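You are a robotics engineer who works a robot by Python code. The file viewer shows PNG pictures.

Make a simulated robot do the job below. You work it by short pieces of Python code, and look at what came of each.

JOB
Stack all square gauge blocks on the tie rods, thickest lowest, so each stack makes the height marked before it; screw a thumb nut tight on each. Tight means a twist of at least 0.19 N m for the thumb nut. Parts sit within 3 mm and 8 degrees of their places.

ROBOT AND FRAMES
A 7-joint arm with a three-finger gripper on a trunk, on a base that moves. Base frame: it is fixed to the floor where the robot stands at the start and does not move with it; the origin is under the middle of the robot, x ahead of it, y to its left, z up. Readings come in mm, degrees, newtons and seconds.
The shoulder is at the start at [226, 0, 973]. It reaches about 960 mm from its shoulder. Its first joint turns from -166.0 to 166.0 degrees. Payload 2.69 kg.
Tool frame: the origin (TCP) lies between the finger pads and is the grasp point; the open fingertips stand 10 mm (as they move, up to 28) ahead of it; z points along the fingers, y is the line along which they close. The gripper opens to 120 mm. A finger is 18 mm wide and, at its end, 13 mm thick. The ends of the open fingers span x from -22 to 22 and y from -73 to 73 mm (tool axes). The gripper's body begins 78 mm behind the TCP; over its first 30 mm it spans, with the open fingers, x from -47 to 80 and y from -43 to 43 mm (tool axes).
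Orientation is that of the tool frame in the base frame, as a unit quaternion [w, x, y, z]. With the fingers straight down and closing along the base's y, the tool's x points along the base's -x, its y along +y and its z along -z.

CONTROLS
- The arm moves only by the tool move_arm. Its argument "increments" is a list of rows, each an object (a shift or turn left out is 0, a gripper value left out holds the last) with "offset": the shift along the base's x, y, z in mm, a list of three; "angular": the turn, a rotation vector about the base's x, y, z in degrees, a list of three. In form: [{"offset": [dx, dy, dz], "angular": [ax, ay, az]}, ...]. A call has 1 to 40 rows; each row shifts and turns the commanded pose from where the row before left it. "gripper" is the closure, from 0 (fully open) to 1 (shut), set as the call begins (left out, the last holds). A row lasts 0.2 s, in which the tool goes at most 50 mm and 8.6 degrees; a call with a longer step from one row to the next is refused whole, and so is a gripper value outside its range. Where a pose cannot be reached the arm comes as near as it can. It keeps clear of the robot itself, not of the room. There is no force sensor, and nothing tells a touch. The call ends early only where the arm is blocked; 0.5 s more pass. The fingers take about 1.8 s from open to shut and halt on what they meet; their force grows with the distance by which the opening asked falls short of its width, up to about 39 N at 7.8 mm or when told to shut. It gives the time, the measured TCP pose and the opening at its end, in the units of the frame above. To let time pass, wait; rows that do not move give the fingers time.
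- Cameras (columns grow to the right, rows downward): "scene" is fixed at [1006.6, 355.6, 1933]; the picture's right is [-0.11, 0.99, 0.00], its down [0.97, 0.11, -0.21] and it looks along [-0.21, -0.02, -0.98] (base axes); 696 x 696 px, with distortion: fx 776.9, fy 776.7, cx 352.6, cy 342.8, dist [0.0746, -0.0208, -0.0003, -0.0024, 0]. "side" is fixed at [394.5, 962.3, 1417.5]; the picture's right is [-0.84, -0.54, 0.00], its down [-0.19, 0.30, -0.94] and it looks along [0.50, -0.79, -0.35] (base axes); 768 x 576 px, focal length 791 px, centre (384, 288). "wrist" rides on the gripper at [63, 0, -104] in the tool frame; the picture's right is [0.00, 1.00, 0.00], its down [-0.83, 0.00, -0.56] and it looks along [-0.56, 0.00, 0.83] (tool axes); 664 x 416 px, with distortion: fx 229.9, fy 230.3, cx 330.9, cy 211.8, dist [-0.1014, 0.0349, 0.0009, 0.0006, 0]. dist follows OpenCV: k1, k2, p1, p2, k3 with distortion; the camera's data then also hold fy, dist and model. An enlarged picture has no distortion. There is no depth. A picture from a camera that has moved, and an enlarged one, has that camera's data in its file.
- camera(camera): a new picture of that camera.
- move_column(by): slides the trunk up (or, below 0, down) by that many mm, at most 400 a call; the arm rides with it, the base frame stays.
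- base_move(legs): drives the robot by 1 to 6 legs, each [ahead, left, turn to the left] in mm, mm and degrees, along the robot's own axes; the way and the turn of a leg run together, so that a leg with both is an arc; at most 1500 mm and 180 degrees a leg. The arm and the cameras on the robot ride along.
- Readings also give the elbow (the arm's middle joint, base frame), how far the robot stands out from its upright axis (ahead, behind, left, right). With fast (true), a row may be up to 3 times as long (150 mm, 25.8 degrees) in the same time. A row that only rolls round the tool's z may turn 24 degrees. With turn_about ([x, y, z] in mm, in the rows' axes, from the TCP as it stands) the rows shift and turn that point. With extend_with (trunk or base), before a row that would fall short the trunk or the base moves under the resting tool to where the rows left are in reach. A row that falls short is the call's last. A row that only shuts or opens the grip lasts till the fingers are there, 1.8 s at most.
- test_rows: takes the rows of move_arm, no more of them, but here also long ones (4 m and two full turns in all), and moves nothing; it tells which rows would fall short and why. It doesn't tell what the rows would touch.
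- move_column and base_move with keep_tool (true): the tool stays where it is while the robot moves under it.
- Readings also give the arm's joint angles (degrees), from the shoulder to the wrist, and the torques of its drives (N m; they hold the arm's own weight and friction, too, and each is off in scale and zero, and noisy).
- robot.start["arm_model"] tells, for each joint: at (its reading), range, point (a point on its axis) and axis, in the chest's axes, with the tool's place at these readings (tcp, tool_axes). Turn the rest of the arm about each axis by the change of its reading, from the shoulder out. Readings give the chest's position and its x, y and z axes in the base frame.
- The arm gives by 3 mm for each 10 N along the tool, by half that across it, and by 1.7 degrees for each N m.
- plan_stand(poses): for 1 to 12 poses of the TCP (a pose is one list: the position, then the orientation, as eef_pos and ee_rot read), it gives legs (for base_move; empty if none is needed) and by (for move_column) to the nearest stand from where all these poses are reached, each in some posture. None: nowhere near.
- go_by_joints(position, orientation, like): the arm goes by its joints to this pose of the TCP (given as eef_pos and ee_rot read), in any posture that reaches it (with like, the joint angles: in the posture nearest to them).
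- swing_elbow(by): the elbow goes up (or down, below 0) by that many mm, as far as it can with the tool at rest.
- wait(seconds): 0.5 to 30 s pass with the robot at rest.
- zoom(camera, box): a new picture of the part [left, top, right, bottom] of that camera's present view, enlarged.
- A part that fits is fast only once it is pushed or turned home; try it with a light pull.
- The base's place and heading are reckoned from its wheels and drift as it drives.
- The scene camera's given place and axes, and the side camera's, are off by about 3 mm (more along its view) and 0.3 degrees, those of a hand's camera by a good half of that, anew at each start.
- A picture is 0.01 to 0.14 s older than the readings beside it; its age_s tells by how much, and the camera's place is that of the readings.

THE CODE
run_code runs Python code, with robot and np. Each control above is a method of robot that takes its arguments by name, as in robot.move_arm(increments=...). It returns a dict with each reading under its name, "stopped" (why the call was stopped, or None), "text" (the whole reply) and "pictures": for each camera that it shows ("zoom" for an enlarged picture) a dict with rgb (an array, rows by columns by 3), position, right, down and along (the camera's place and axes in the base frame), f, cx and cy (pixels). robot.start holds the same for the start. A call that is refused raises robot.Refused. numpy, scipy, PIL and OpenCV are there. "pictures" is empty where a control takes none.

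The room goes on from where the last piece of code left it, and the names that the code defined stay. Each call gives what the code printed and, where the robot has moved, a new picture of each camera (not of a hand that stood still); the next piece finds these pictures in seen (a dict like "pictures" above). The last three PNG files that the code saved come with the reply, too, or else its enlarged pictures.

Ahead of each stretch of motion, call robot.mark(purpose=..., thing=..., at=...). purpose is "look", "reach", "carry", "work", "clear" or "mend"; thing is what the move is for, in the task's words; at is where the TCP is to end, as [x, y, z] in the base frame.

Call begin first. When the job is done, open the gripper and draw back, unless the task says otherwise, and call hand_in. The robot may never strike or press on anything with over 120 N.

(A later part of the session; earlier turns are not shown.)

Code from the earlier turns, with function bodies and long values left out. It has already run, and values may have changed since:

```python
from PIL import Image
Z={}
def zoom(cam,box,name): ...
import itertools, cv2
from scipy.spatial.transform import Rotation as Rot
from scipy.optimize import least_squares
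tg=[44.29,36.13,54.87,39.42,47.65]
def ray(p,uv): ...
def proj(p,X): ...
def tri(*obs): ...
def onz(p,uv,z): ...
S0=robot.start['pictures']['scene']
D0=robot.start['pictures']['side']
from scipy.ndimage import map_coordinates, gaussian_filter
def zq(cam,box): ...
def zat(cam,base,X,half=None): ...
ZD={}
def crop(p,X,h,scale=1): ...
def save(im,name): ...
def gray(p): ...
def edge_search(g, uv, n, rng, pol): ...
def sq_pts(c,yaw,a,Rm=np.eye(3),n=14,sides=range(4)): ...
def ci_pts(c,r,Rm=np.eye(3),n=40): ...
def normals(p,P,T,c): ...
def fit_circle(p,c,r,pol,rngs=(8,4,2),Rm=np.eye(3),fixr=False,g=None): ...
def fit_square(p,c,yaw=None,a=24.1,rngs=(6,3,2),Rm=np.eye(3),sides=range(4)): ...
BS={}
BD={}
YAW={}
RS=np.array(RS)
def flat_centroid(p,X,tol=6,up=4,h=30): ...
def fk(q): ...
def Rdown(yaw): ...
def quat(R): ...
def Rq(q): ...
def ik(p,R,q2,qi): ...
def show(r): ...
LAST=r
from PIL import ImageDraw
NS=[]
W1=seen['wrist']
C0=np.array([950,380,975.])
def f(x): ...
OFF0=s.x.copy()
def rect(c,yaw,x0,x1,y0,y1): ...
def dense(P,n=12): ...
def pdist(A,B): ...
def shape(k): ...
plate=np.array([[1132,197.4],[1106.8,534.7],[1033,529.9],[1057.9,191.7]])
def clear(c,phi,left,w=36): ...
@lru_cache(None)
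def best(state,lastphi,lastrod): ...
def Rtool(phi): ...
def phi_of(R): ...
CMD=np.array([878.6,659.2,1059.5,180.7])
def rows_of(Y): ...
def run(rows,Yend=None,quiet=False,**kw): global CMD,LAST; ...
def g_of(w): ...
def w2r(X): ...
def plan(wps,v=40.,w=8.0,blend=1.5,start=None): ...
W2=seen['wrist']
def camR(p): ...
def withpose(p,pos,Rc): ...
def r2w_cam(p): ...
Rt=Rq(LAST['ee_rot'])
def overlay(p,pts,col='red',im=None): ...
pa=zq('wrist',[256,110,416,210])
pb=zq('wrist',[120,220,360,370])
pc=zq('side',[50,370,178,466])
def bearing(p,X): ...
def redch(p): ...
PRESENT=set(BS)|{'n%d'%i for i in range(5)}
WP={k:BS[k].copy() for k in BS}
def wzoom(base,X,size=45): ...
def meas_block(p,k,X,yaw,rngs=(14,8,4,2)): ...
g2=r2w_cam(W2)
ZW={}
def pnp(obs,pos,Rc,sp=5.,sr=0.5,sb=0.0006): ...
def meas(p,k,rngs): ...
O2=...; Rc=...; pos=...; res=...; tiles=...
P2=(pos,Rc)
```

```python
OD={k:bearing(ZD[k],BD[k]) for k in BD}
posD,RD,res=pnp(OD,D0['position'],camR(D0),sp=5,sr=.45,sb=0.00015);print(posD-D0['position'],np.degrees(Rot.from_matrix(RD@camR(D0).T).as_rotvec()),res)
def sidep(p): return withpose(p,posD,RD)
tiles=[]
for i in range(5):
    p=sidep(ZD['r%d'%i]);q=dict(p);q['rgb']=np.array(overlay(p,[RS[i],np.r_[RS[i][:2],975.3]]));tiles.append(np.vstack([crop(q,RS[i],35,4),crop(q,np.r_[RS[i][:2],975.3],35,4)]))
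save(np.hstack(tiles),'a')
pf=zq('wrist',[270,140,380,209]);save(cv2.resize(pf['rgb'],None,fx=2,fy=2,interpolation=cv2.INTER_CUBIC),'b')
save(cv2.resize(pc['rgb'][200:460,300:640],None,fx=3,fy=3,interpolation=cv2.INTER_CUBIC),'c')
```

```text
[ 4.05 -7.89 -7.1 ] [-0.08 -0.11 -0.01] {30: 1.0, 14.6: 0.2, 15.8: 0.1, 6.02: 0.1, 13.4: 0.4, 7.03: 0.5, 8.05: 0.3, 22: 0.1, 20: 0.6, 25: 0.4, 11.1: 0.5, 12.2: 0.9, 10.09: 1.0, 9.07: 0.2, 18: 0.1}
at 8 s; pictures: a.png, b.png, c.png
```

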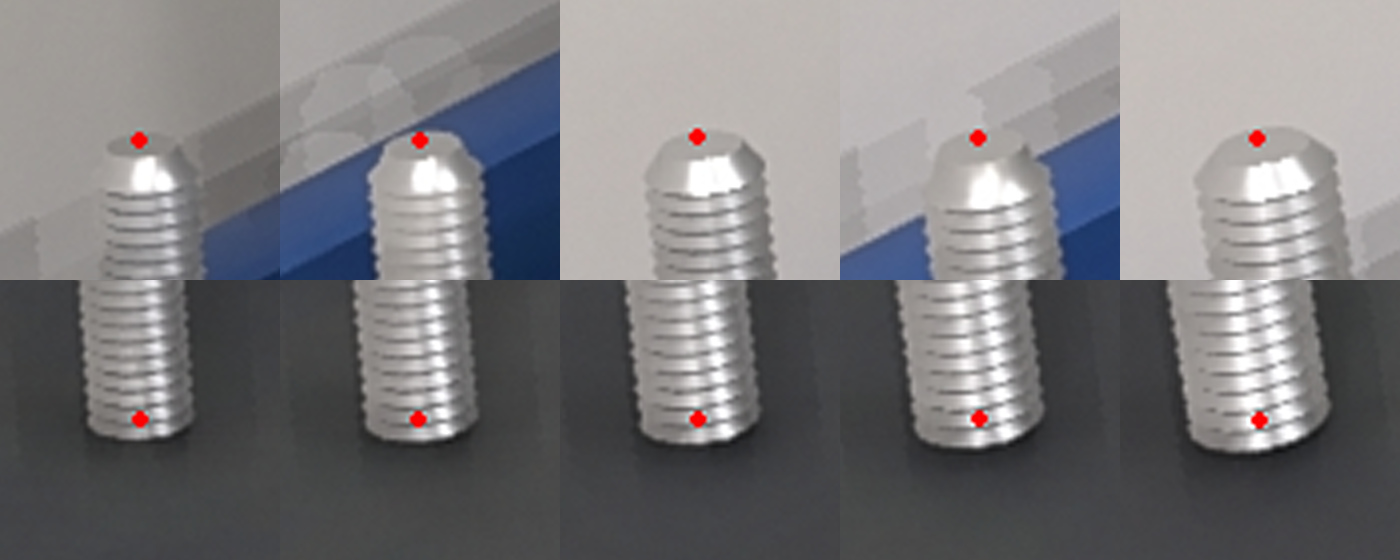

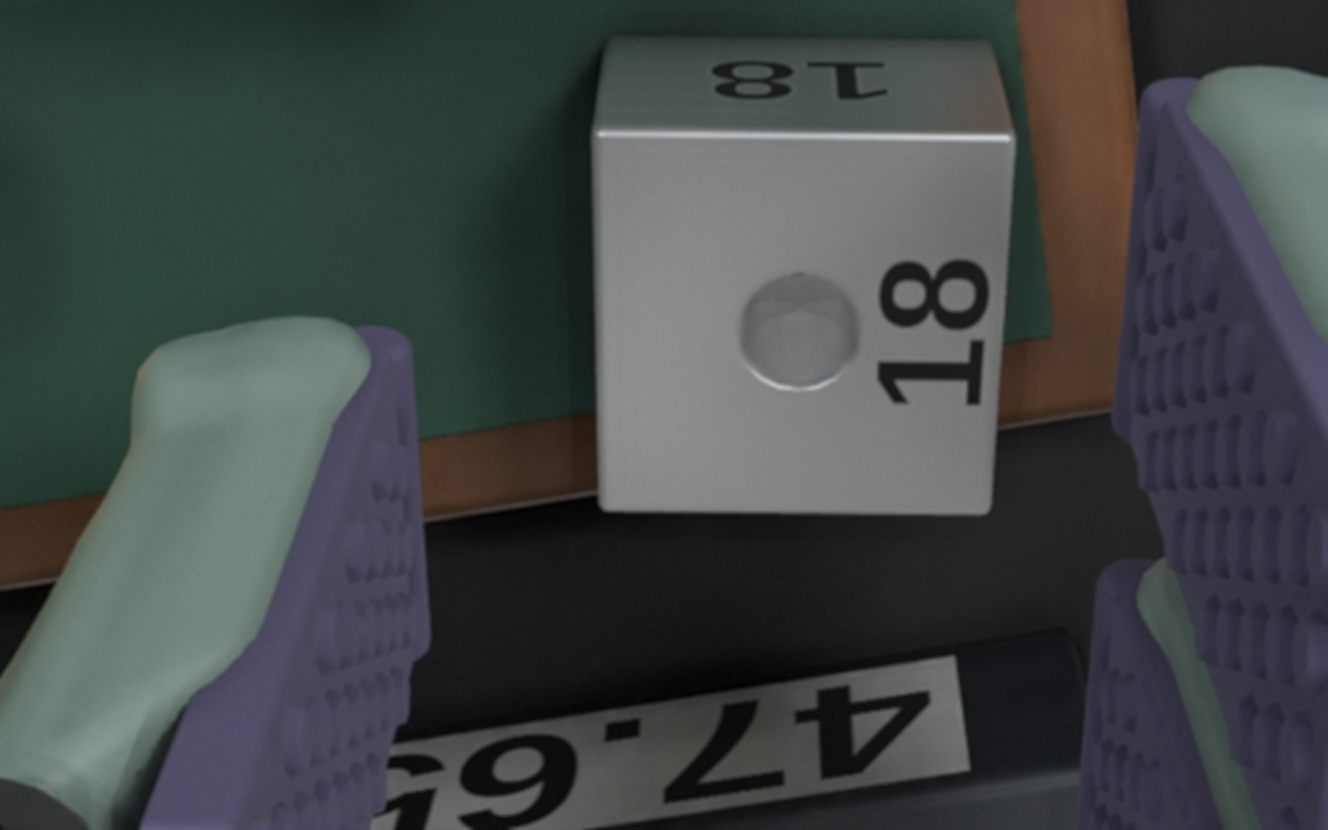

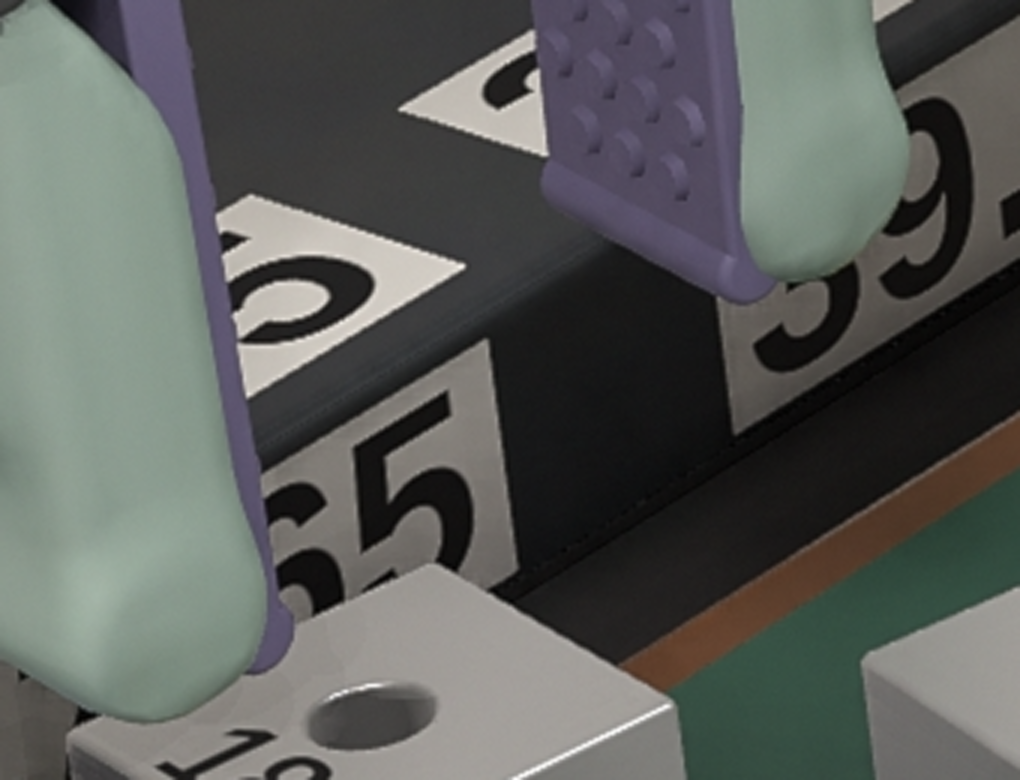

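```python
pfw=withpose(pf,*P2);pcw=sidep(pc)
A,e=tri((pfw,(195,172)),(pcw,(548.3,294.3)));B,e2=tri((pfw,(582,49)),(pcw,(390,415)));C,e3=tri((pfw,(205,322)),(pcw,(486,261)))
print(A,e,B,e2,C,e3)
Rt=Rtool(173.4)
for X in (A,B,C): print(Rt.T@(X-BS[18]))
print('cam',P2[0],'cam-tip in tool',Rt.T@(P2[0]-A),Rt.T@(P2[0]-B))
print('reported cam - cmd (tool)',Rt.T@(W2['position']-CMD[:3]))
print('W1', Rtool(180.7).T@(W1['position']-np.array([878.6,659.2,1059.5])))
print(np.round(Rt.T@P2[1],4).tolist(),np.round(Rt.T@camR(W2),4).tolist())
print(np.degrees(Rot.from_matrix(P2[1]@camR(W2).T).as_rotvec()))
```

```text
[ 986.37  492.41 1002.67] [0.23, 0.23] [ 978.31  532.08 1002.24] [0.07, 0.07] [1003.69  490.53 1002.9 ] [0.04, 0.04]
[  8.05 -21.43 -21.07]
[ 20.62  17.06 -20.64]
[ -9.37 -21.3  -21.3 ]
cam [ 933.8   516.27 1132.3 ] cam-tip in tool [  54.97   17.66 -129.63] [  42.4   -20.82 -130.06]
reported cam - cmd (tool) [  61.68   -1.15 -103.1 ]
W1 [  62.12   -0.94 -104.2 ]
[[0.0055, -0.8309, -0.5564], [0.9999, 0.0055, 0.0019], [0.0016, -0.5563, 0.831]] [[0.0055, -0.8322, -0.5545], [0.9999, 0.0057, 0.0015], [0.0019, -0.5544, 0.8322]]
[ 0.   -0.13  0.  ]
at 8 s; pictures: none, as the robot has not moved
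```

```python
MAT=963.6;PLATE=975.1
for i in range(5): RS[i][2]=PLATE+tg[i]+12;WP['r%d'%i]=RS[i].copy()
CAMT=np.array([63.8,-1.6,-131.0]); CAMR=Rtool(173.4).T@P2[1]
DOFF=np.array([8.17,2.95,-33.7])
CAL=[(CMD.copy(),P2[0].copy(),P2[1].copy(),W2['position'].copy(),camR(W2))]
def tip_of(c): return np.array(c[:3])+DOFF
def cmd_of(tip,phi): return np.r_[np.array(tip)-DOFF,phi]
def grip(w,quiet=False):
    return run([{'offset':[0,0,0]}],gripper=g_of(w),quiet=quiet)
goal=cmd_of([BS[18][0],BS[18][1],MAT+3.5],173.2)
robot.mark(purpose='reach',thing='gauge block 18',at=[float(a) for a in goal[:3]])
r=run(rows_of(plan([np.r_[goal[:2],goal[2]+20,goal[3]],goal],v=16)))
pre=zq('side',[70,400,198,496])
r=grip(19.5)
pc=zq('side',[70,400,198,496]);save(np.hstack([pre['rgb'],pc['rgb']]),'a')
pf=zq('wrist',[270,140,380,209]);save(pf['rgb'],'b')
```

```text
t 9.3 cmd [ 988.66  509.82 1000.8   173.2 ] meas-cmd [ 1.14 -0.72 -0.  ] dphi 0.26 tilt [-0.11  0.01] w 35.5  
   q [60.9, 107.2, -71.9, 105.8, -68.1, 101.9, -122.7] tq [0.41, 14.97, 8.19, -3.03, -0.14, -0.24, -0.13] el [743.5, 256.8, 1149.7] ch [445.9, 538.7, 1033.0]
t 10.3 cmd [ 988.66  509.82 1000.8   173.2 ] meas-cmd [ 1.14 -0.62 -0.1 ] dphi -0.08 tilt [-0.01 -0.11] w 24.3  
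   q [60.8, 107.2, -71.9, 105.8, -68.0, 101.9, -122.4] tq [1.22, 15.42, 9.04, -3.48, 0.02, -0.16, -0.13] el [743.5, 256.8, 1149.7] ch [445.9, 538.7, 1033.0]
at 10 s; pictures: scene, wrist, side, a.png, b.png
```

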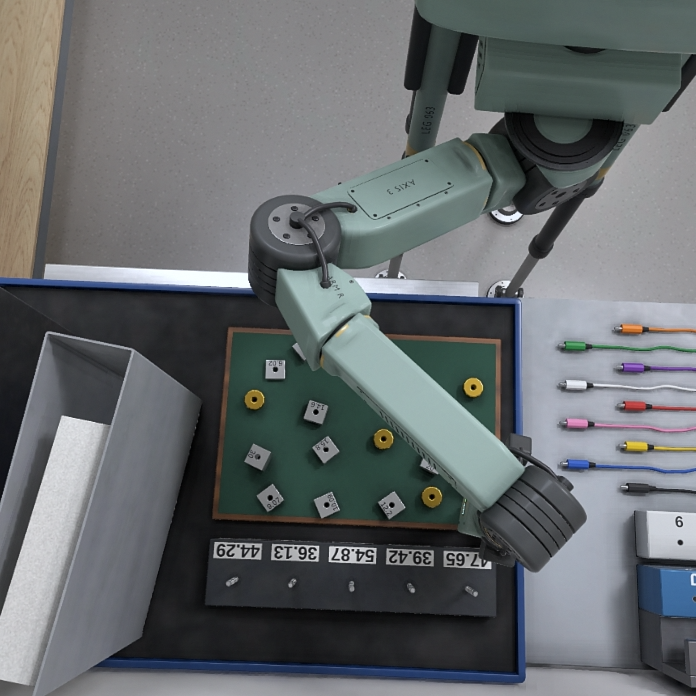

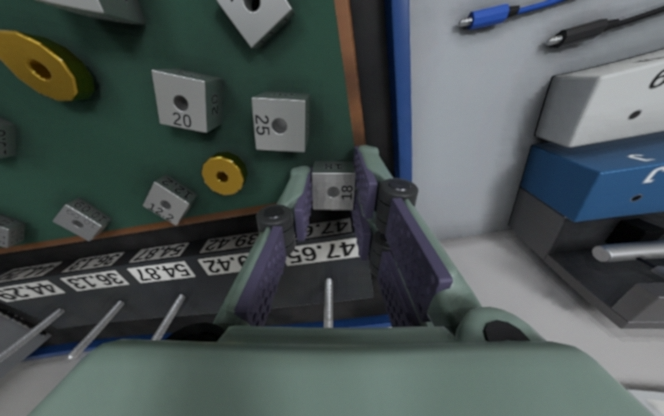

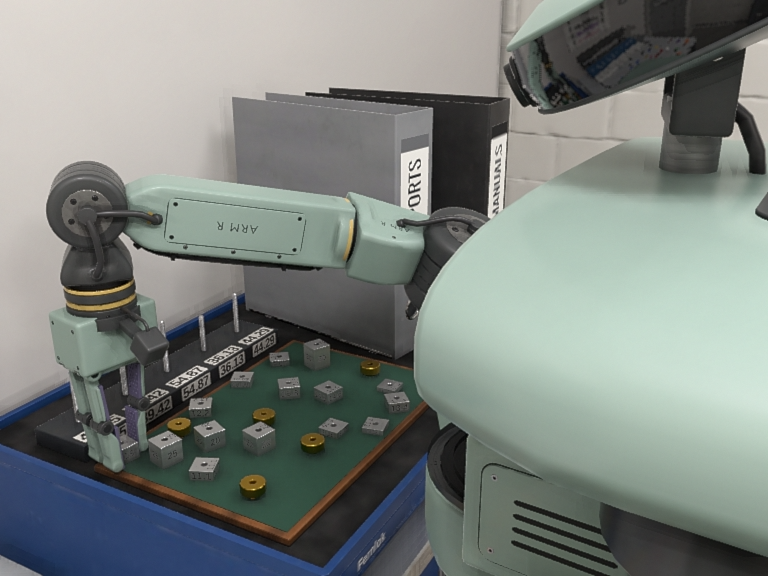

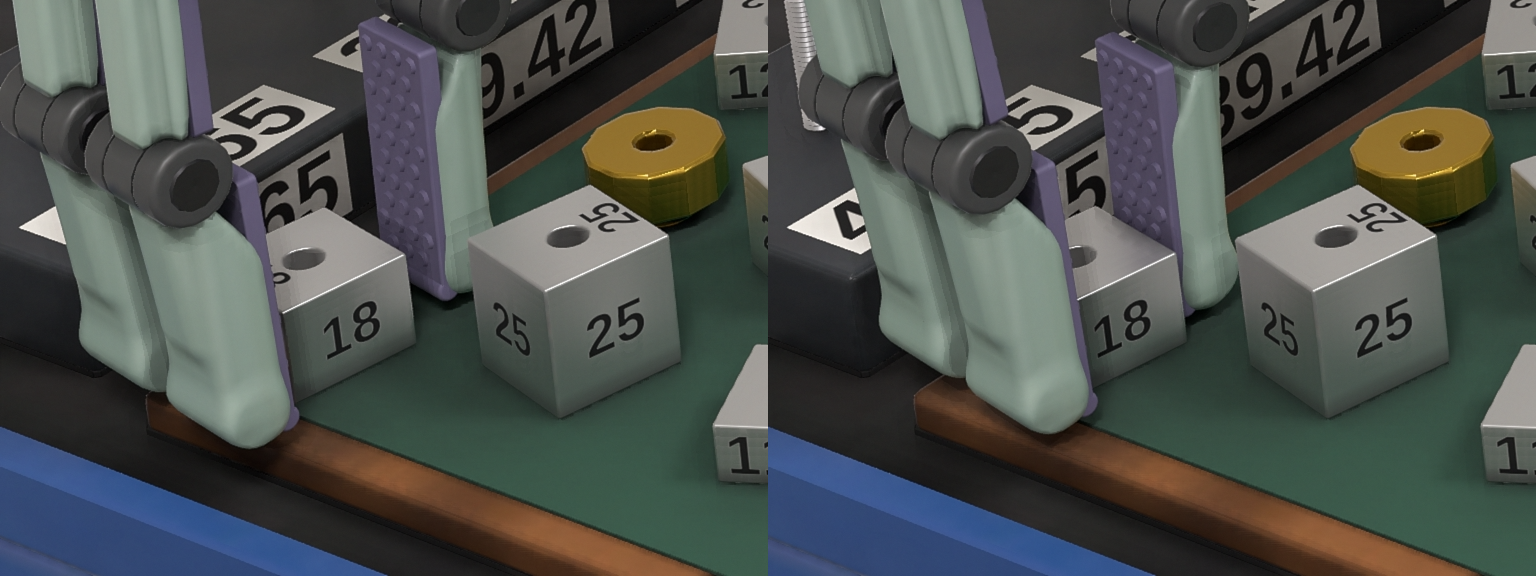

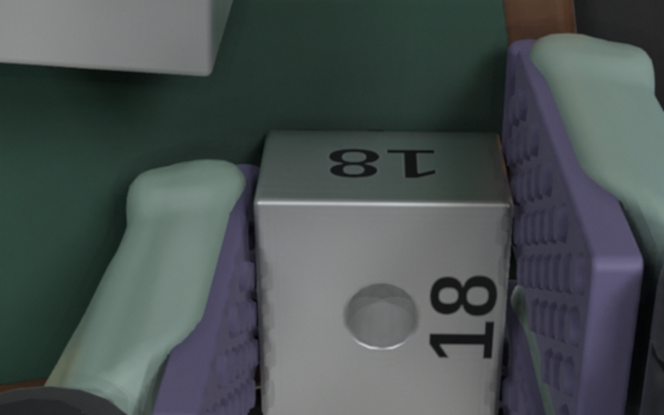

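```python
PYAW=float(np.degrees(np.arctan2(RS[0,0]-RS[4,0],RS[4,1]-RS[0,1])));print(PYAW)
def re_pts(c,yaw,a,b,Rm=np.eye(3),n=14,m=.85):
    P=[];N=[]
    for k in range(4):
        t=np.radians(yaw+90*k);e=np.array([np.cos(t),np.sin(t),0]);f=np.array([-e[1],e[0],0]);h,l=(a,b) if k%2==0 else (b,a)
        for s in np.linspace(-m,m,n):
            P.append(c+Rm@(e*h/2+f*s*l/2));N.append(Rm@f)
    return np.array(P),np.array(N)
def fit_rect(p,c,yaw,a,b,rngs=(4,2),free=True):
    c=np.array(c,float);g=gray(p);H,W=g.shape
    for rng in rngs:
        P,T=re_pts(c,yaw,a,b);uv,n=normals(p,P,T,c);q,w=edge_search(g,uv,n,rng,1)
        ok=(uv[:,0]>rng)&(uv[:,0]<W-rng)&(uv[:,1]>rng)&(uv[:,1]<H-rng)&(w>.35*np.percentile(w,75))
        f=lambda x:np.r_[((proj(p,re_pts(c+[x[0],x[1],0],yaw+x[2],a+x[3],b+x[4])[0])-q)*n).sum(1)*ok,x[2:]*(0.01 if free else 30)]
        s=least_squares(f,np.zeros(5),loss='cauchy',f_scale=.5);c=c+[s.x[0],s.x[1],0];yaw+=s.x[2];a+=s.x[3];b+=s.x[4]
    inl=(ok&(np.abs(s.fun[:len(ok)])<1)).reshape(4,-1).mean(1)
    return c,yaw,a,b,inl
LB=[]
for i,uv in enumerate([(83,523),(207,528),(332,534),(456,539),(581,544)]):
    c,yw,a,b,inl=fit_rect(Z['s_all'],onz(Z['s_all'],uv,PLATE+.1),PYAW,18,56);LB.append((c,a,b));print(Rot.from_euler('z',-PYAW,degrees=True).apply(c-RS[i]),yw,a,b,inl)
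    WP['l%d'%i]=c
LA,LBB=np.mean([l[1] for l in LB]),np.mean([l[2] for l in LB])
PRESENT|={'l%d'%i for i in range(5)}
def meas(p,k,rngs):
    if isinstance(k,str) and k[0]=='l':
        c,yw,a,b,inl=fit_rect(p,WP[k],PYAW,LA,LBB,rngs,free=False)
        return c,0,(max(inl[0],inl[2])>.4 and max(inl[1],inl[3])>.5 and inl.sum()>2),re_pts(c,yw,a,b)[0]
    if isinstance(k,str):
        c,r_,e=fit_circle(p,WP[k],12.0,1,rngs=rngs,g=redch(p));return c,e,abs(r_-12.05)<.35 and e<1.5,ci_pts(c,r_)[0]
    c,yw,a,e,c2,r2=meas_block(p,k,WP[k],YAW[k],rngs=rngs)
    return c,e,(abs(a-23.9)<.4 and np.linalg.norm(c2-c)<.35 and e<.5),np.vstack([sq_pts(c,yw,a)[0],ci_pts(c2,r2,n=12)[0]])
def hidden(uv):
    u,v=uv
    if not(12<u<652 and 14<v<322): return True
    poly=np.array([[290,165],[315,160],[355,140],[385,143],[420,190],[485,320],[360,330],[360,215],[305,215],[265,330],[210,330],[255,205]],np.float32)
    return cv2.pointPolygonTest(poly,(float(u),float(v)),True)>-6
def cam_guess(rep):
    # reported wrist camera pose -> world, by the nearest earlier calibration
    j=np.argmin([np.linalg.norm(c[0][:3]-CMD[:3])+2*abs(c[0][3]-CMD[3]) for c in CAL]);c0,p0,R0_,rp,rR=CAL[j]
    return tip_of(CMD)+Rtool(CMD[3])@CAMT,Rtool(CMD[3])@CAMR
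def locate(nmax=8,dbg=None,exclude=(),big=False):
    base=robot.camera(camera='wrist')['pictures']['wrist']
    pos,Rc=cam_guess(base);pos0,Rc0=pos.copy(),Rc.copy();g=withpose(base,pos,Rc)
    ks=[k for k in PRESENT if k not in exclude and (WP[k]-pos)@Rc[:,2]>40 and np.linalg.norm(bearing(g,WP[k]))<1.45 and not hidden(proj(g,WP[k])[0])]
    ks=sorted(ks,key=lambda k:np.linalg.norm(WP[k]-pos)*(1+.3*np.linalg.norm(bearing(g,WP[k]))))[:nmax]
    T={k:wzoom(g,WP[k],70 if str(k)[0]=='l' else 45) for k in ks}
    for it,rngs in enumerate([(16,8,4,2) if big else (9,4,2),(6,3,2),(3,2)]):
        O={};tiles=[]
        for k in ks:
            p=withpose(T[k],pos,Rc);c,e,ok,pts=meas(p,k,rngs)
            if ok:O[k]=bearing(p,c)
            if dbg and it==2:
                q=dict(p);q['rgb']=np.array(overlay(p,pts,'red' if ok else 'blue'));tiles.append(crop(q,c,200,.75))
        if O: pos,Rc,res=pnp(O,pos0,Rc0,sp=3,sr=.3)
        else: res={}
    if dbg:
        while len(tiles)%4: tiles.append(tiles[0]*0)
        save(np.vstack([np.hstack(tiles[i:i+4]) for i in range(0,len(tiles),4)]),dbg)
    Rt=Rc@CAMR.T;tip=pos-Rt@CAMT
    print('loc: tip-cmd',tip-CMD[:3],'rot',np.degrees(Rot.from_matrix(Rt@Rtool(CMD[3]).T).as_rotvec()),'| cam-rep',pos-base['position'],np.degrees(Rot.from_matrix(Rc@camR(base).T).as_rotvec()),res)
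    if len(res)>=3: CAL.append((CMD.copy(),pos.copy(),Rc.copy(),base['position'].copy(),camR(base)))
    return pos,Rc,base
def inhand(ztop,dbg=None,nut=False):
    """top face of the held part, in the frame of the fingertips (tool axes, z flipped up)"""
    p=zq('wrist',[277,155,388,224]);F=np.diag([1.,-1,-1])
    p=withpose(p,F@CAMT,F@CAMR)
    c=np.array([0,0,ztop],float)
    if nut:
        c,r_,e=fit_circle(p,c,12.0,1,rngs=(20,8,4),g=redch(p));pts=ci_pts(c,r_)[0];print('held',c,r_,e);yw=0;c2=c
    else:
        c2,r2,e2=fit_circle(p,c,3.5,-1,rngs=(16,8,4,2))
        c,yw,a,e=fit_square(p,c2,0,a=23.9,rngs=(6,3,2));c2,r2,e2=fit_circle(p,c,3.5,-1,rngs=(3,2))
        pts=np.vstack([sq_pts(c,yw,a)[0],ci_pts(c2,r2,n=16)[0]]);print('held sq',c,'yaw %.2f a %.2f e %.2f'%(yw,a,e),'hole',c2,'%.2f %.2f'%(r2,e2))
    if dbg: overlay(p,pts).save(dbg+'.png')
    return F@c2,yw
PRESENT.discard(18)
pos,Rc,base=locate(dbg='a')
tipz=(pos-Rc@CAMR.T@CAMT)[2];print(tipz-MAT)
H,hy=inhand(MAT+18-tipz,'b');HT=MAT+18-tipz
print('block now',pos-Rc@CAMR.T@CAMT+Rc@CAMR.T@H-BS[18])
```

```text
4.112298439850421
[-31.99  -0.44 -56.19] 4.045291910297491 18.128639340463494 56.175936037013784 [1. 1. 1. 1.]
[-32.03  -0.38 -48.03] 4.162519128882865 18.113820523759717 56.1445235059592 [1. 1. 1. 1.]
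[-31.94  -0.37 -66.77] 4.106857564207213 18.11796536301331 56.14383308830817 [1. 1. 1. 1.]
[-31.95  -0.29 -51.32] 4.143829638831532 18.133364075631004 56.112006697004624 [1. 1. 1. 1.]
[-31.97  -0.41 -59.55] 4.070021158055949 18.154322811873023 56.07209861783611 [1. 1. 1. 1.]
loc: tip-cmd [  7.84   2.67 -33.93] rot [ 0.04 -0.01 -0.13] | cam-rep [ 7.13  1.9  -7.05] [ 0.06 -0.05  0.03] {25: 0.2, 'n4': 0.1, 20: 0.3, 12.2: 2.0, 'l2': 1.2, 10.09: 1.5, 'l1': 0.5}
3.2689675132149887
held sq [-0.44  0.13 14.73] yaw -0.33 a 23.99 e 0.22 hole [-0.45  0.16 14.73] 3.55 0.24
block now [ 0.1  -0.51 -0.  ]
at 10 s; pictures: a.png, b.png
```

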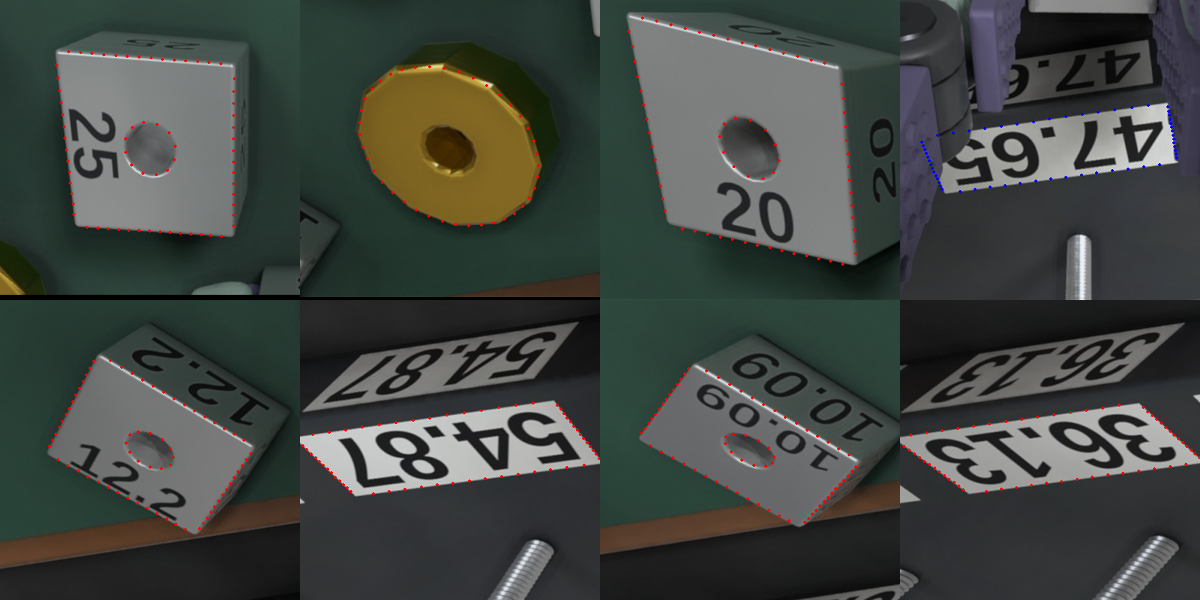

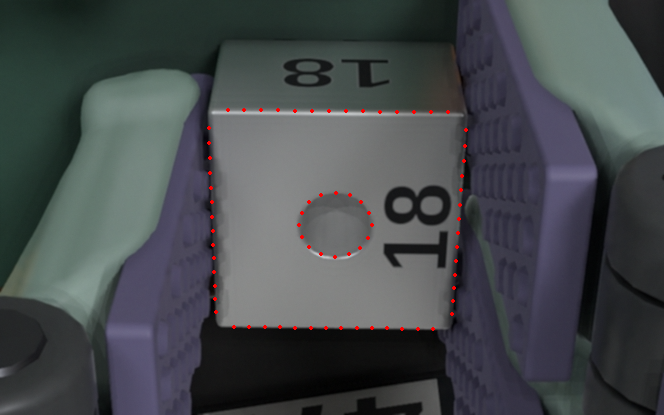

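```python
for i in range(4):
    p=zat('scene',S0,WP['l%d'%i]);c,yw,a,b,inl=fit_rect(p,WP['l%d'%i],PYAW,18,56);print(Rot.from_euler('z',-PYAW,degrees=True).apply(c-RS[i]),yw,a,b,inl)
    LB[i]=(c,a,b)
dl=np.mean([LB[i][0]-RS[i] for i in range(4)],0);LA,LBB=np.mean([l[1] for l in LB[:4]]),np.mean([l[2] for l in LB[:4]])
for i in range(5): WP['l%d'%i]=np.r_[RS[i][:2]+dl[:2],PLATE+.1]
HGT=[0.]*5
def obstacles(skip=()):
    O=[]
    for k in PRESENT:
        if k in skip or str(k)[0]=='l': continue
        O.append((k,dense(shape(k),5),WP[k][2]))
    t=np.linspace(0,2*np.pi,8,endpoint=False)
    for i in range(5):
        if 'r%d'%i in skip: continue
        O.append(('r%d'%i,RS[i][:2]+3*np.c_[np.cos(t),np.sin(t)],RS[i][2]))
        if HGT[i]: O.append(('s%d'%i,dense(rect(RS[i],PYAW,-12.5,12.5,-12.5,12.5),5),PLATE+HGT[i]))
    O.append(('plate',dense(plate,60),PLATE))
    return O
def check(Y,w,below=None,skip=()):
    O=obstacles(skip);best_=(1e9,None,None)
    Yd=np.vstack([np.linspace(Y[i],Y[i+1],5) for i in range(len(Y)-1)])
    for n,c in enumerate(Yd):
        tp=tip_of(c);Rt=Rtool(c[3])[:2,:2]
        boxes=[(-22,22,w/2,w/2+14,0),(-9,9,-w/2-14,-w/2,0),(-22,22,w/2,w/2+20,35),(-9,9,-w/2-20,-w/2,35),(-47,92,-45,45,90)]+([(-12.5,12.5,-12.5,12.5,-below)] if below is not None else [])
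        for k,P,zt in O:
            q=(P-tp[:2])@Rt
            for x0,x1,y0,y1,dz in boxes:
                d=np.hypot(np.maximum(np.maximum(x0-q[:,0],q[:,0]-x1),0),np.maximum(np.maximum(y0-q[:,1],q[:,1]-y1),0)).min()
                d=np.hypot(d,max(0,tp[2]+dz-zt))
                if d<best_[0]: best_=(round(float(d),1),k,n//5)
        cam=np.array([tp[:2]+Rt@a for a in [(90,16),(90,-16),(-47,20),(-47,-20),(32,43),(32,-43),(-32,43),(-32,-43)]])
        for q in cam:
            db=np.hypot(max(0,893-q[0]),q[1]-(154-(max(q[0],893)-893)*.091)) if q[1]>154-(max(q[0],893)-893)*.091 or q[0]<893 else -1
            dw=1190-(q[1]-431)*.072-q[0]
            for d,k in ((db,'binder'),(dw,'wall')):
                if d<best_[0]: best_=(round(float(d),1),k,n//5)
    return best_
DOFF=np.array([7.95,2.8,-33.85])
i=1;phi=PYAW+90-hy*0;BEL=18-HT
hov=cmd_of(RS[i]+[0,0,BEL+5]-np.r_[(Rtool(phi)@H)[:2],0],phi)
Y=plan([np.r_[CMD[:2],CMD[2]+35,CMD[3],25],np.r_[hov[0]-50,hov[1]+30,hov[2]+12,phi+8],np.r_[hov[:2],hov[2]+6,phi,25],np.r_[hov,12]],v=40)
print(len(Y),check(Y,24,BEL,skip=()),check(Y,24,BEL,skip=('r1',)))
print(robot.test_rows(increments=rows_of(Y))['text'])
```

```text
[-31.84  -0.22 -56.19] 4.137559114711104 18.065536714423523 56.12174558294215 [1. 1. 1. 1.]
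[-31.93  -0.24 -48.03] 4.14765065754347 18.040984607158634 56.05112042670597 [1. 1. 1. 1.]
[-31.79  -0.19 -66.77] 4.1469771038890695 18.06558541355552 56.079088409585864 [1. 1. 1. 1.]
[-31.8   -0.13 -51.32] 4.125897163396133 18.055174478781357 56.05263507020954 [1. 1. 1. 1.]
16 (5.0, 'r1', 14) (12.1, 'plate', 1)
every row is in reach
at 10 s; pictures: scene, wrist, side, 105_zoom.png, 106_zoom.png, 107_zoom.png
```

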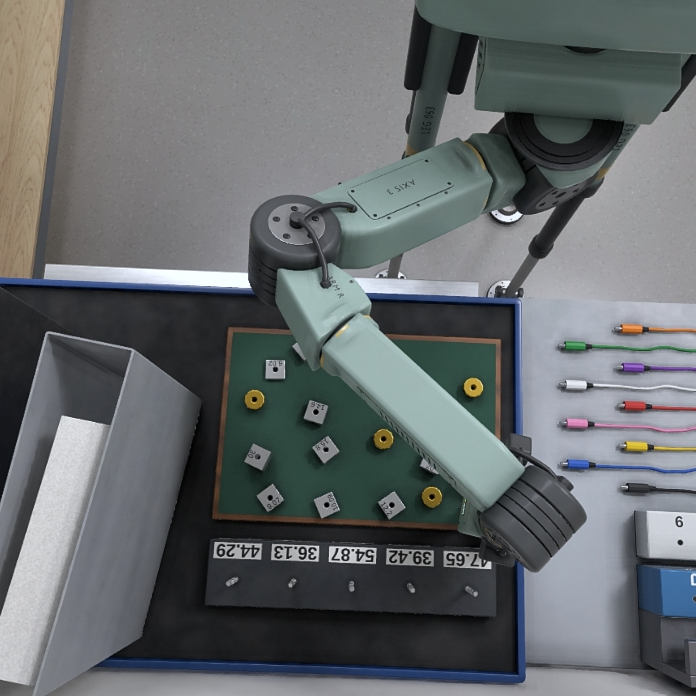

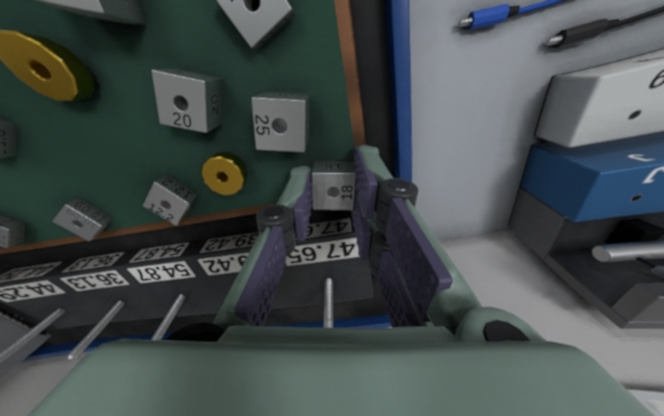

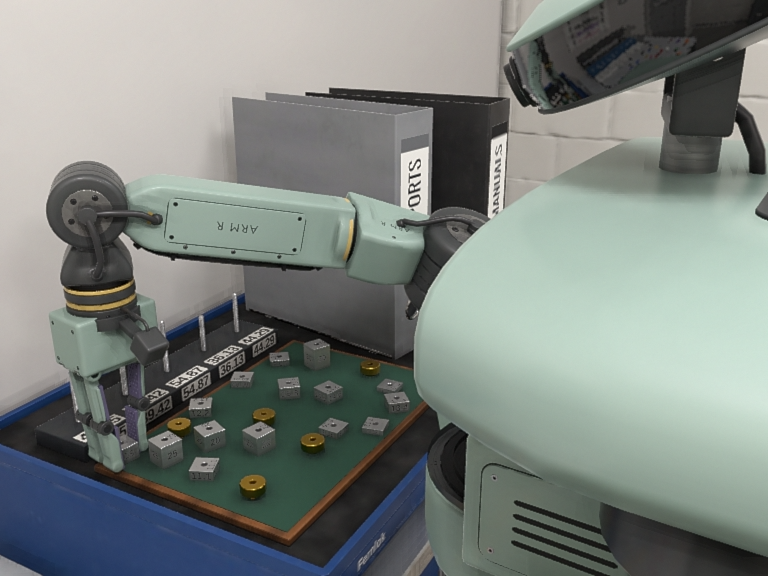

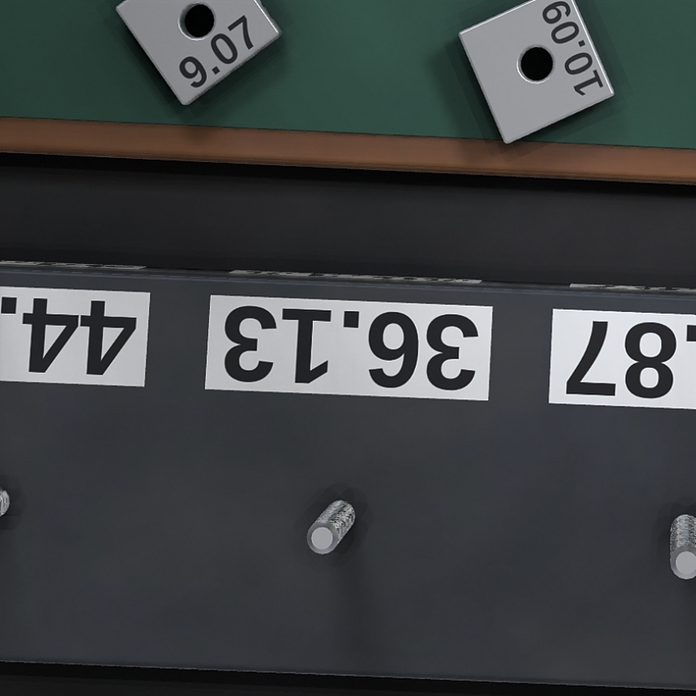

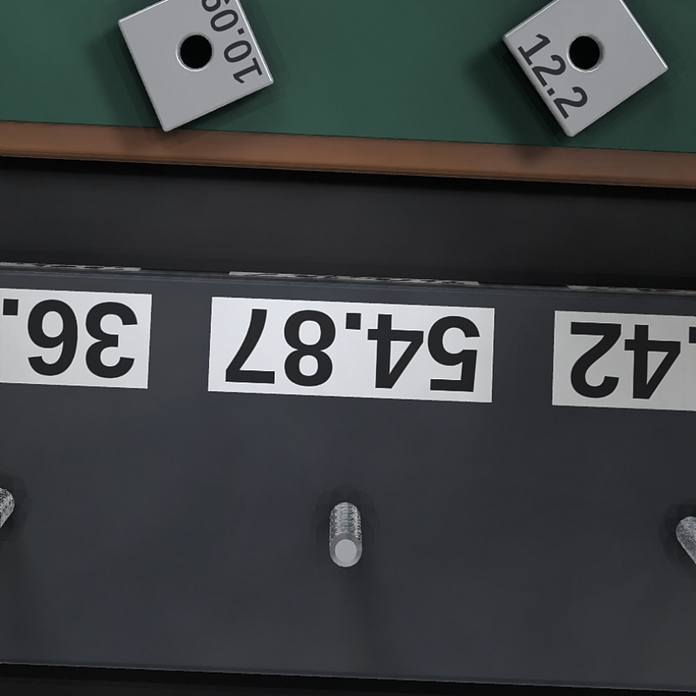

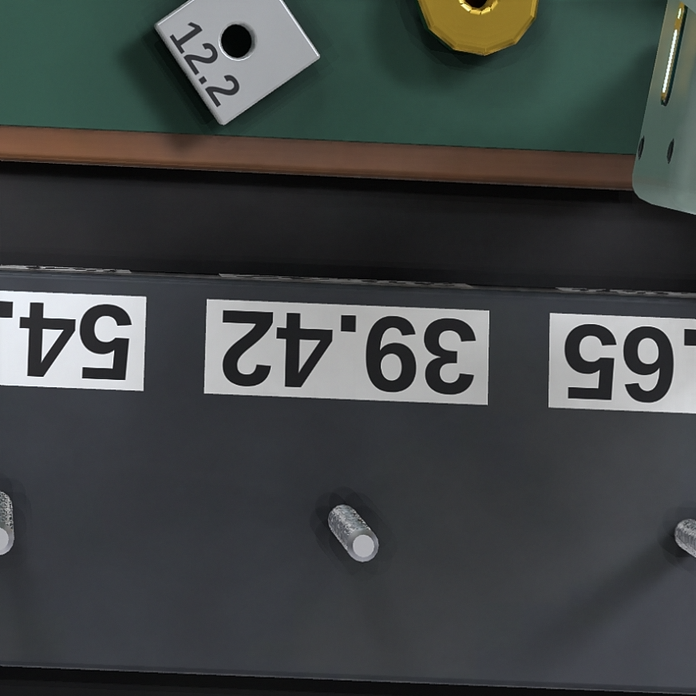

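```python
robot.mark(purpose='carry',thing='gauge block 18 onto the 36.13 tie rod',at=[float(hov[0]),float(hov[1]),float(PLATE+BEL-DOFF[2])])
r=run(rows_of(Y))
pos,Rc,base=locate(dbg='a',big=True)
H2,hy=inhand(HT)
Rt=Rc@CAMR.T;tip=pos-Rt@CAMT;top=tip+Rt@H2;bot=top+Rt@[0,0,18]
print('hole bottom - rod tip',bot-RS[1])
def sideview(i,top,th,name,yaw=None):
    p=sidep(zat('side',D0,RS[i]));yaw=PYAW if yaw is None else yaw
    pts=[top+np.r_[Rot.from_euler('z',yaw,degrees=True).apply([a,b,0])[:2],dz] for a in(-12,12) for b in (-12,12) for dz in (0,-th)]+[top,RS[i]]
    q=dict(p);q['rgb']=np.array(overlay(p,pts));im=crop(q,RS[i],200,1.5)
    if name: save(im,name)
    return im
sideview(1,top,18,'b');
```

```text
t 13.8 cmd [1087.4   293.74 1065.35   94.11] meas-cmd [ 1.4  -1.54  0.75] dphi 0.18 tilt [ 0.25 -0.23] w 24.3  
   q [59.2, 115.2, -84.2, 62.1, -70.0, 106.1, -86.6] tq [0.92, 20.4, 8.43, -2.75, 0.0, -0.07, -0.11] el [743.5, 277.4, 1187.5] ch [445.6, 537.6, 1032.7]
loc: tip-cmd [  7.47   0.55 -33.39] rot [ 0.04 -0.16  0.11] | cam-rep [ 5.69  2.31 -7.12] [0.29 0.04 0.03] {'l1': 0.3, 'l2': 0.2, 'n0': 0.1}
held sq [-0.32  0.13 14.73] yaw -0.15 a 24.05 e 0.25 hole [-0.41  0.09 14.73] 3.52 0.40
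hole bottom - rod tip [-0.41 -2.2   5.46]
at 14 s; pictures: scene, wrist, side, a.png, b.png
```

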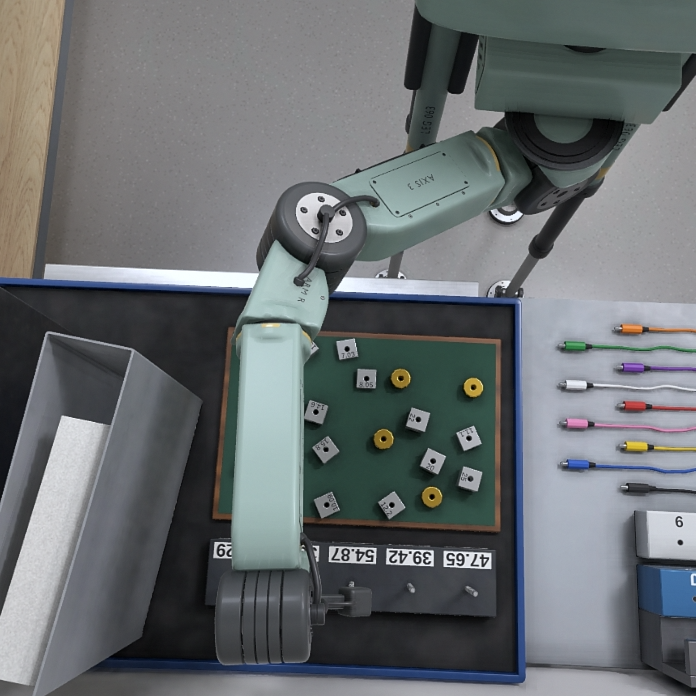

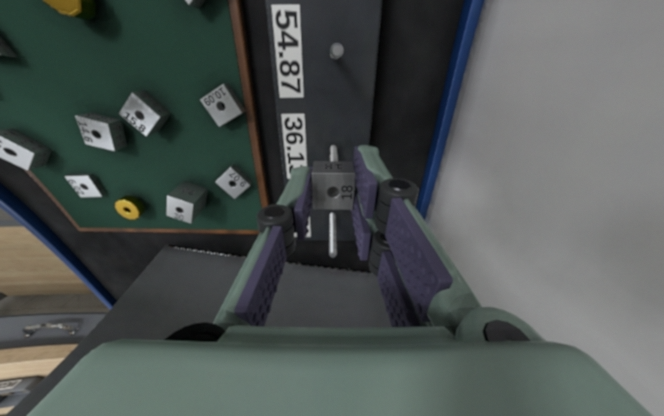

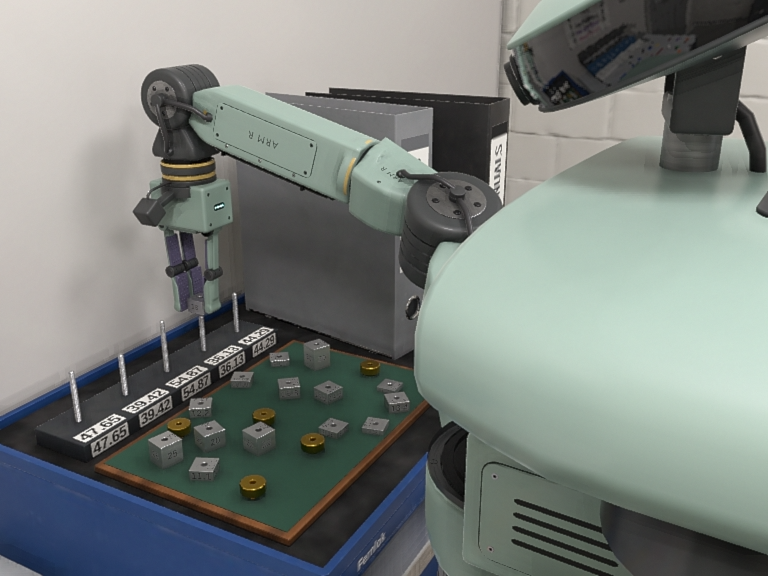

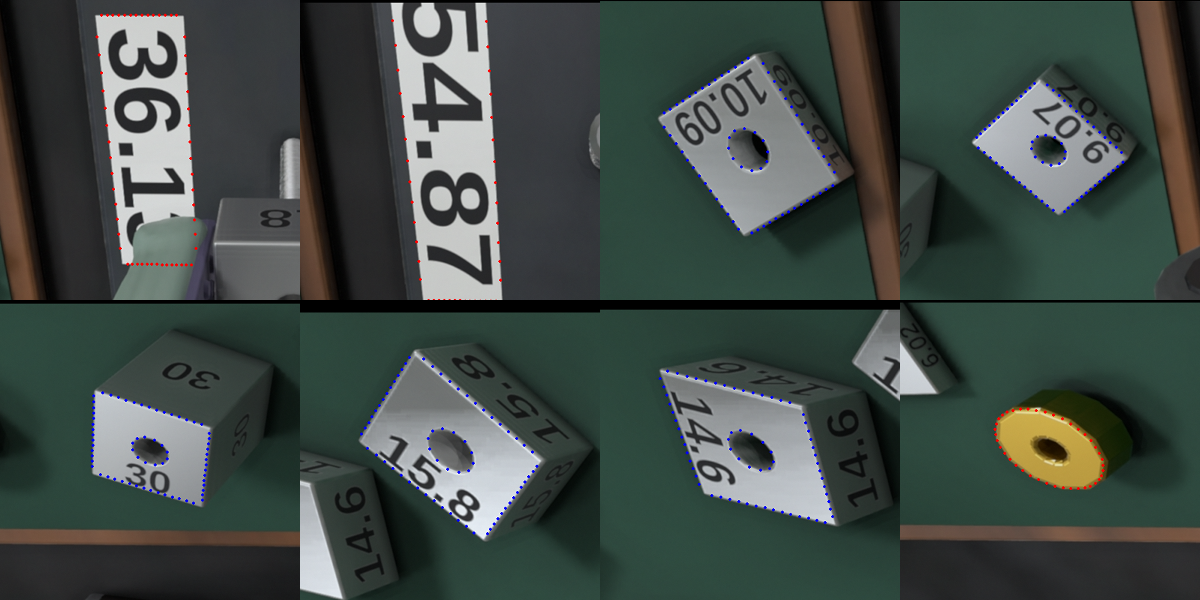

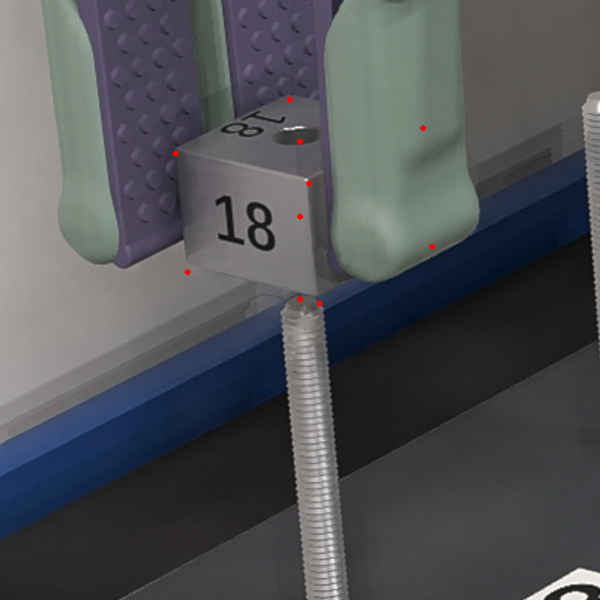

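```python
g=withpose(base,pos,Rc)
for k in [10.09,9.07,30,15.8,14.6]:
    p=withpose(wzoom(g,WP[k]),pos,Rc);c,yw,a,e,c2,r2=meas_block(p,k,WP[k],YAW[k],rngs=(4,2));print(k,c-WP[k],'%.1f %.2f %.2f'%(yw-YAW[k],a,e),c2-c,'%.2f'%r2,p['f'])
tiles=[]
for X in [RS[2],np.r_[RS[1][:2],PLATE],RS[0]]:
    p=withpose(wzoom(g,X,20),pos,Rc);q=dict(p);q['rgb']=np.array(overlay(p,np.vstack([[X],ci_pts(X,3 if X[2]<980 else 2.05,n=8)[0]])));tiles.append(crop(q,X,50,4))
save(np.hstack(tiles),'a')
```

```text
10.09 [ 0.21 -0.22  0.  ] -0.0 23.85 0.14 [-0.4  0.   0. ] 3.67 1200.8
9.07 [0.37 0.33 0.  ] -0.0 23.70 0.19 [-0.35 -0.07  0.  ] 3.64 1274.2
30 [0.61 0.61 0.  ] 0.2 23.28 0.14 [-0.12 -0.29  0.  ] 3.65 1217.7
15.8 [0.04 0.01 0.  ] 0.1 23.32 0.16 [ 0.05 -0.16  0.  ] 3.80 1204.9
14.6 [0.14 0.05 0.  ] 0.2 23.47 0.17 [ 0.05 -0.09  0.  ] 3.68 1240.4
at 14 s; pictures: a.png
```

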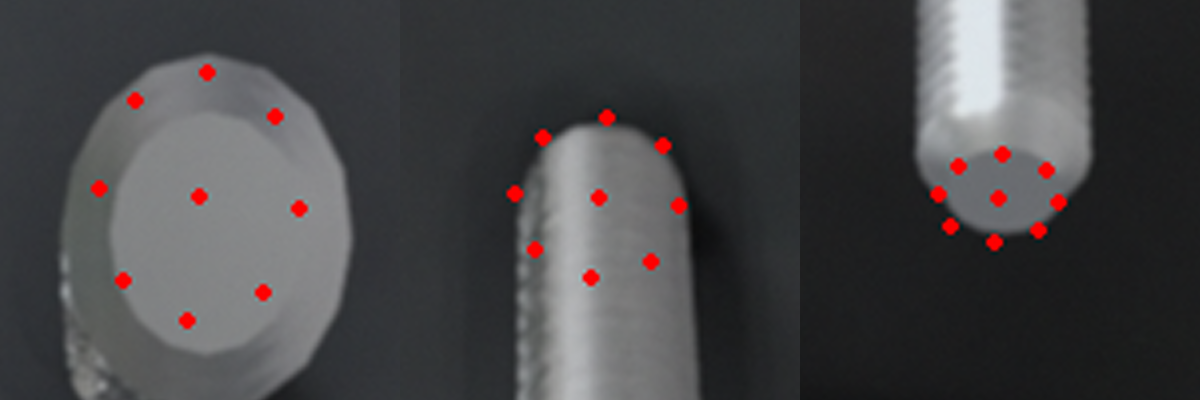

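```python
from scipy.ndimage import label as cclabel,binary_fill_holes,binary_opening
def meas_rod(p,X):
    P=proj(p,ci_pts(X,2.03)[0]);u,v=proj(p,X)[0];area=cv2.contourArea(P.astype(np.float32));h=int(np.abs(P-[u,v]).max()*2+4);up=4
    im=gaussian_filter(crop(p,X,h,up).astype(float).mean(2),1.5);c=h*up;best_=None
    s_=int(np.sqrt(area/np.pi)*up*.35)
    for du,dv in [(0,0),(s_,0),(-s_,0),(0,s_),(0,-s_)]:
        ref=np.median(im[c+dv-3:c+dv+4,c+du-3:c+du+4])
        for tol in (3,5,8):
            m=binary_opening(np.abs(im-ref)<tol,iterations=max(2,s_//2));lb,_=cclabel(m)
            if lb[c+dv,c+du]==0: continue
            m=binary_fill_holes(lb==lb[c+dv,c+du]);yy,xx=np.nonzero(m);uv=np.array([u-h+xx.mean()/up,v-h+yy.mean()/up])
            M=np.zeros(m.shape,np.uint8);cv2.fillPoly(M,[np.round((P-[u,v]+uv-[u-h,v-h])*up).astype(np.int32)],1)
            iou=(m&(M>0)).sum()/(m|(M>0)).sum()
            if best_ is None or iou>best_[0]: best_=(iou,uv)
    if best_ is None: return X,0
    return onz(p,best_[1],X[2]),best_[0]
def meas(p,k,rngs):
    if isinstance(k,str) and k[0]=='r':
        c,iou=meas_rod(p,WP[k]);return c,iou,iou>.8,ci_pts(c,2.03,n=12)[0]
    if isinstance(k,str) and k[0]=='l':
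        c,yw,a,b,inl=fit_rect(p,WP[k],PYAW,LA,LBB,rngs,free=False)
        return c,0,(max(inl[0],inl[2])>.4 and max(inl[1],inl[3])>.5 and inl.sum()>2),re_pts(c,yw,a,b)[0]
    if isinstance(k,str):
        c,r_,e=fit_circle(p,WP[k],12.0,1,rngs=rngs,g=redch(p));return c,e,abs(r_-12.05)<.35 and e<1.5,ci_pts(c,r_)[0]
    c,yw,a,e,c2,r2=meas_block(p,k,WP[k],YAW[k],rngs=rngs)
    return (c+c2)/2,e,(abs(a-23.75)<.55 and np.linalg.norm(c2-c)<.6 and e<.5),np.vstack([sq_pts(c,yw,a)[0],ci_pts(c2,r2,n=12)[0]])
PRESENT|={'r%d'%i for i in range(5)}
def obstacles(skip=()):
    O=[]
    for k in PRESENT:
        if k in skip or str(k)[0] in 'lr': continue
        O.append((k,dense(shape(k),5),WP[k][2]))
    t=np.linspace(0,2*np.pi,8,endpoint=False)
    for i in range(5):
        if 'r%d'%i in skip: continue
        O.append(('r%d'%i,RS[i][:2]+3*np.c_[np.cos(t),np.sin(t)],RS[i][2]))
        if HGT[i]: O.append(('s%d'%i,dense(rect(RS[i],PYAW,-12.5,12.5,-12.5,12.5),5),PLATE+HGT[i]))
    O.append(('plate',dense(plate,60),PLATE))
    return O
CAL.pop()
pos,Rc,base=locate(nmax=10,exclude=('r1',))
Rt=Rc@CAMR.T;tip=pos-Rt@CAMT;top=tip+Rt@H2;bot=top+Rt@[0,0,18]
print('hole bottom - rod tip',bot-RS[1])
save(sideview(1,top,18,None)[60:400,120:480],'b')
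```

```text
loc: tip-cmd [  7.23   1.08 -32.53] rot [-0.12 -0.36  0.21] | cam-rep [ 4.89  3.19 -6.46] [ 0.13 -0.16  0.13] {'r2': 0.2, 'r0': 0.6, 9.07: 1.1, 30: 1.5, 15.8: 0.3, 14.6: 0.8, 'n0': 1.5}
hole bottom - rod tip [-0.63 -1.68  6.32]
at 14 s; pictures: b.png
```

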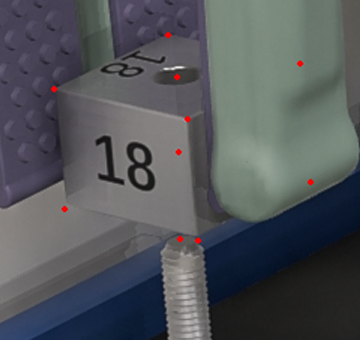

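```python
p=sidep(zat('side',D0,RS[1]));p0=sidep(ZD['r1'])
t=[]
for a in (p0,p):
    im=Image.fromarray(crop(a,RS[1],40,5));d=ImageDraw.Draw(im);d.ellipse([198,198,202,202],fill='red');t.append(np.array(im));print(a['f'],a['cx'],a['cy'],a['position'])
save(np.hstack(t),'a')
g=withpose(base,pos,Rc)
for k in ['l1','l2']:
    p=withpose(wzoom(g,WP[k],70),pos,Rc);c,yw,a,b,inl=fit_rect(p,WP[k],PYAW,LA,LBB,(6,3,2),free=False);print(c-WP[k],inl)
    c,yw,a,b,inl=fit_rect(p,WP[k],PYAW,LA,LBB,(6,3,2),free=True);print(c-WP[k],yw,a,b,inl)
```

```text
4747.6 1464.0 36.0 [ 398.55  954.41 1410.4 ]
4747.6 1470.0 120.0 [ 398.55  954.41 1410.4 ]
[-0.16  0.21  0.  ] [0.79 1.   1.   0.07]
[-0.15  0.16  0.  ] 4.2323897708411256 18.145534261248084 56.18175208645364 [0.79 1.   1.   0.07]
[-14.22 196.94   0.  ] [0. 0. 0. 0.]
[  29.24 -413.98    0.  ] 4.457691035181993 18.28176799320526 56.0901820051968 [0. 0. 0. 0.]
at 14 s; pictures: a.png
```

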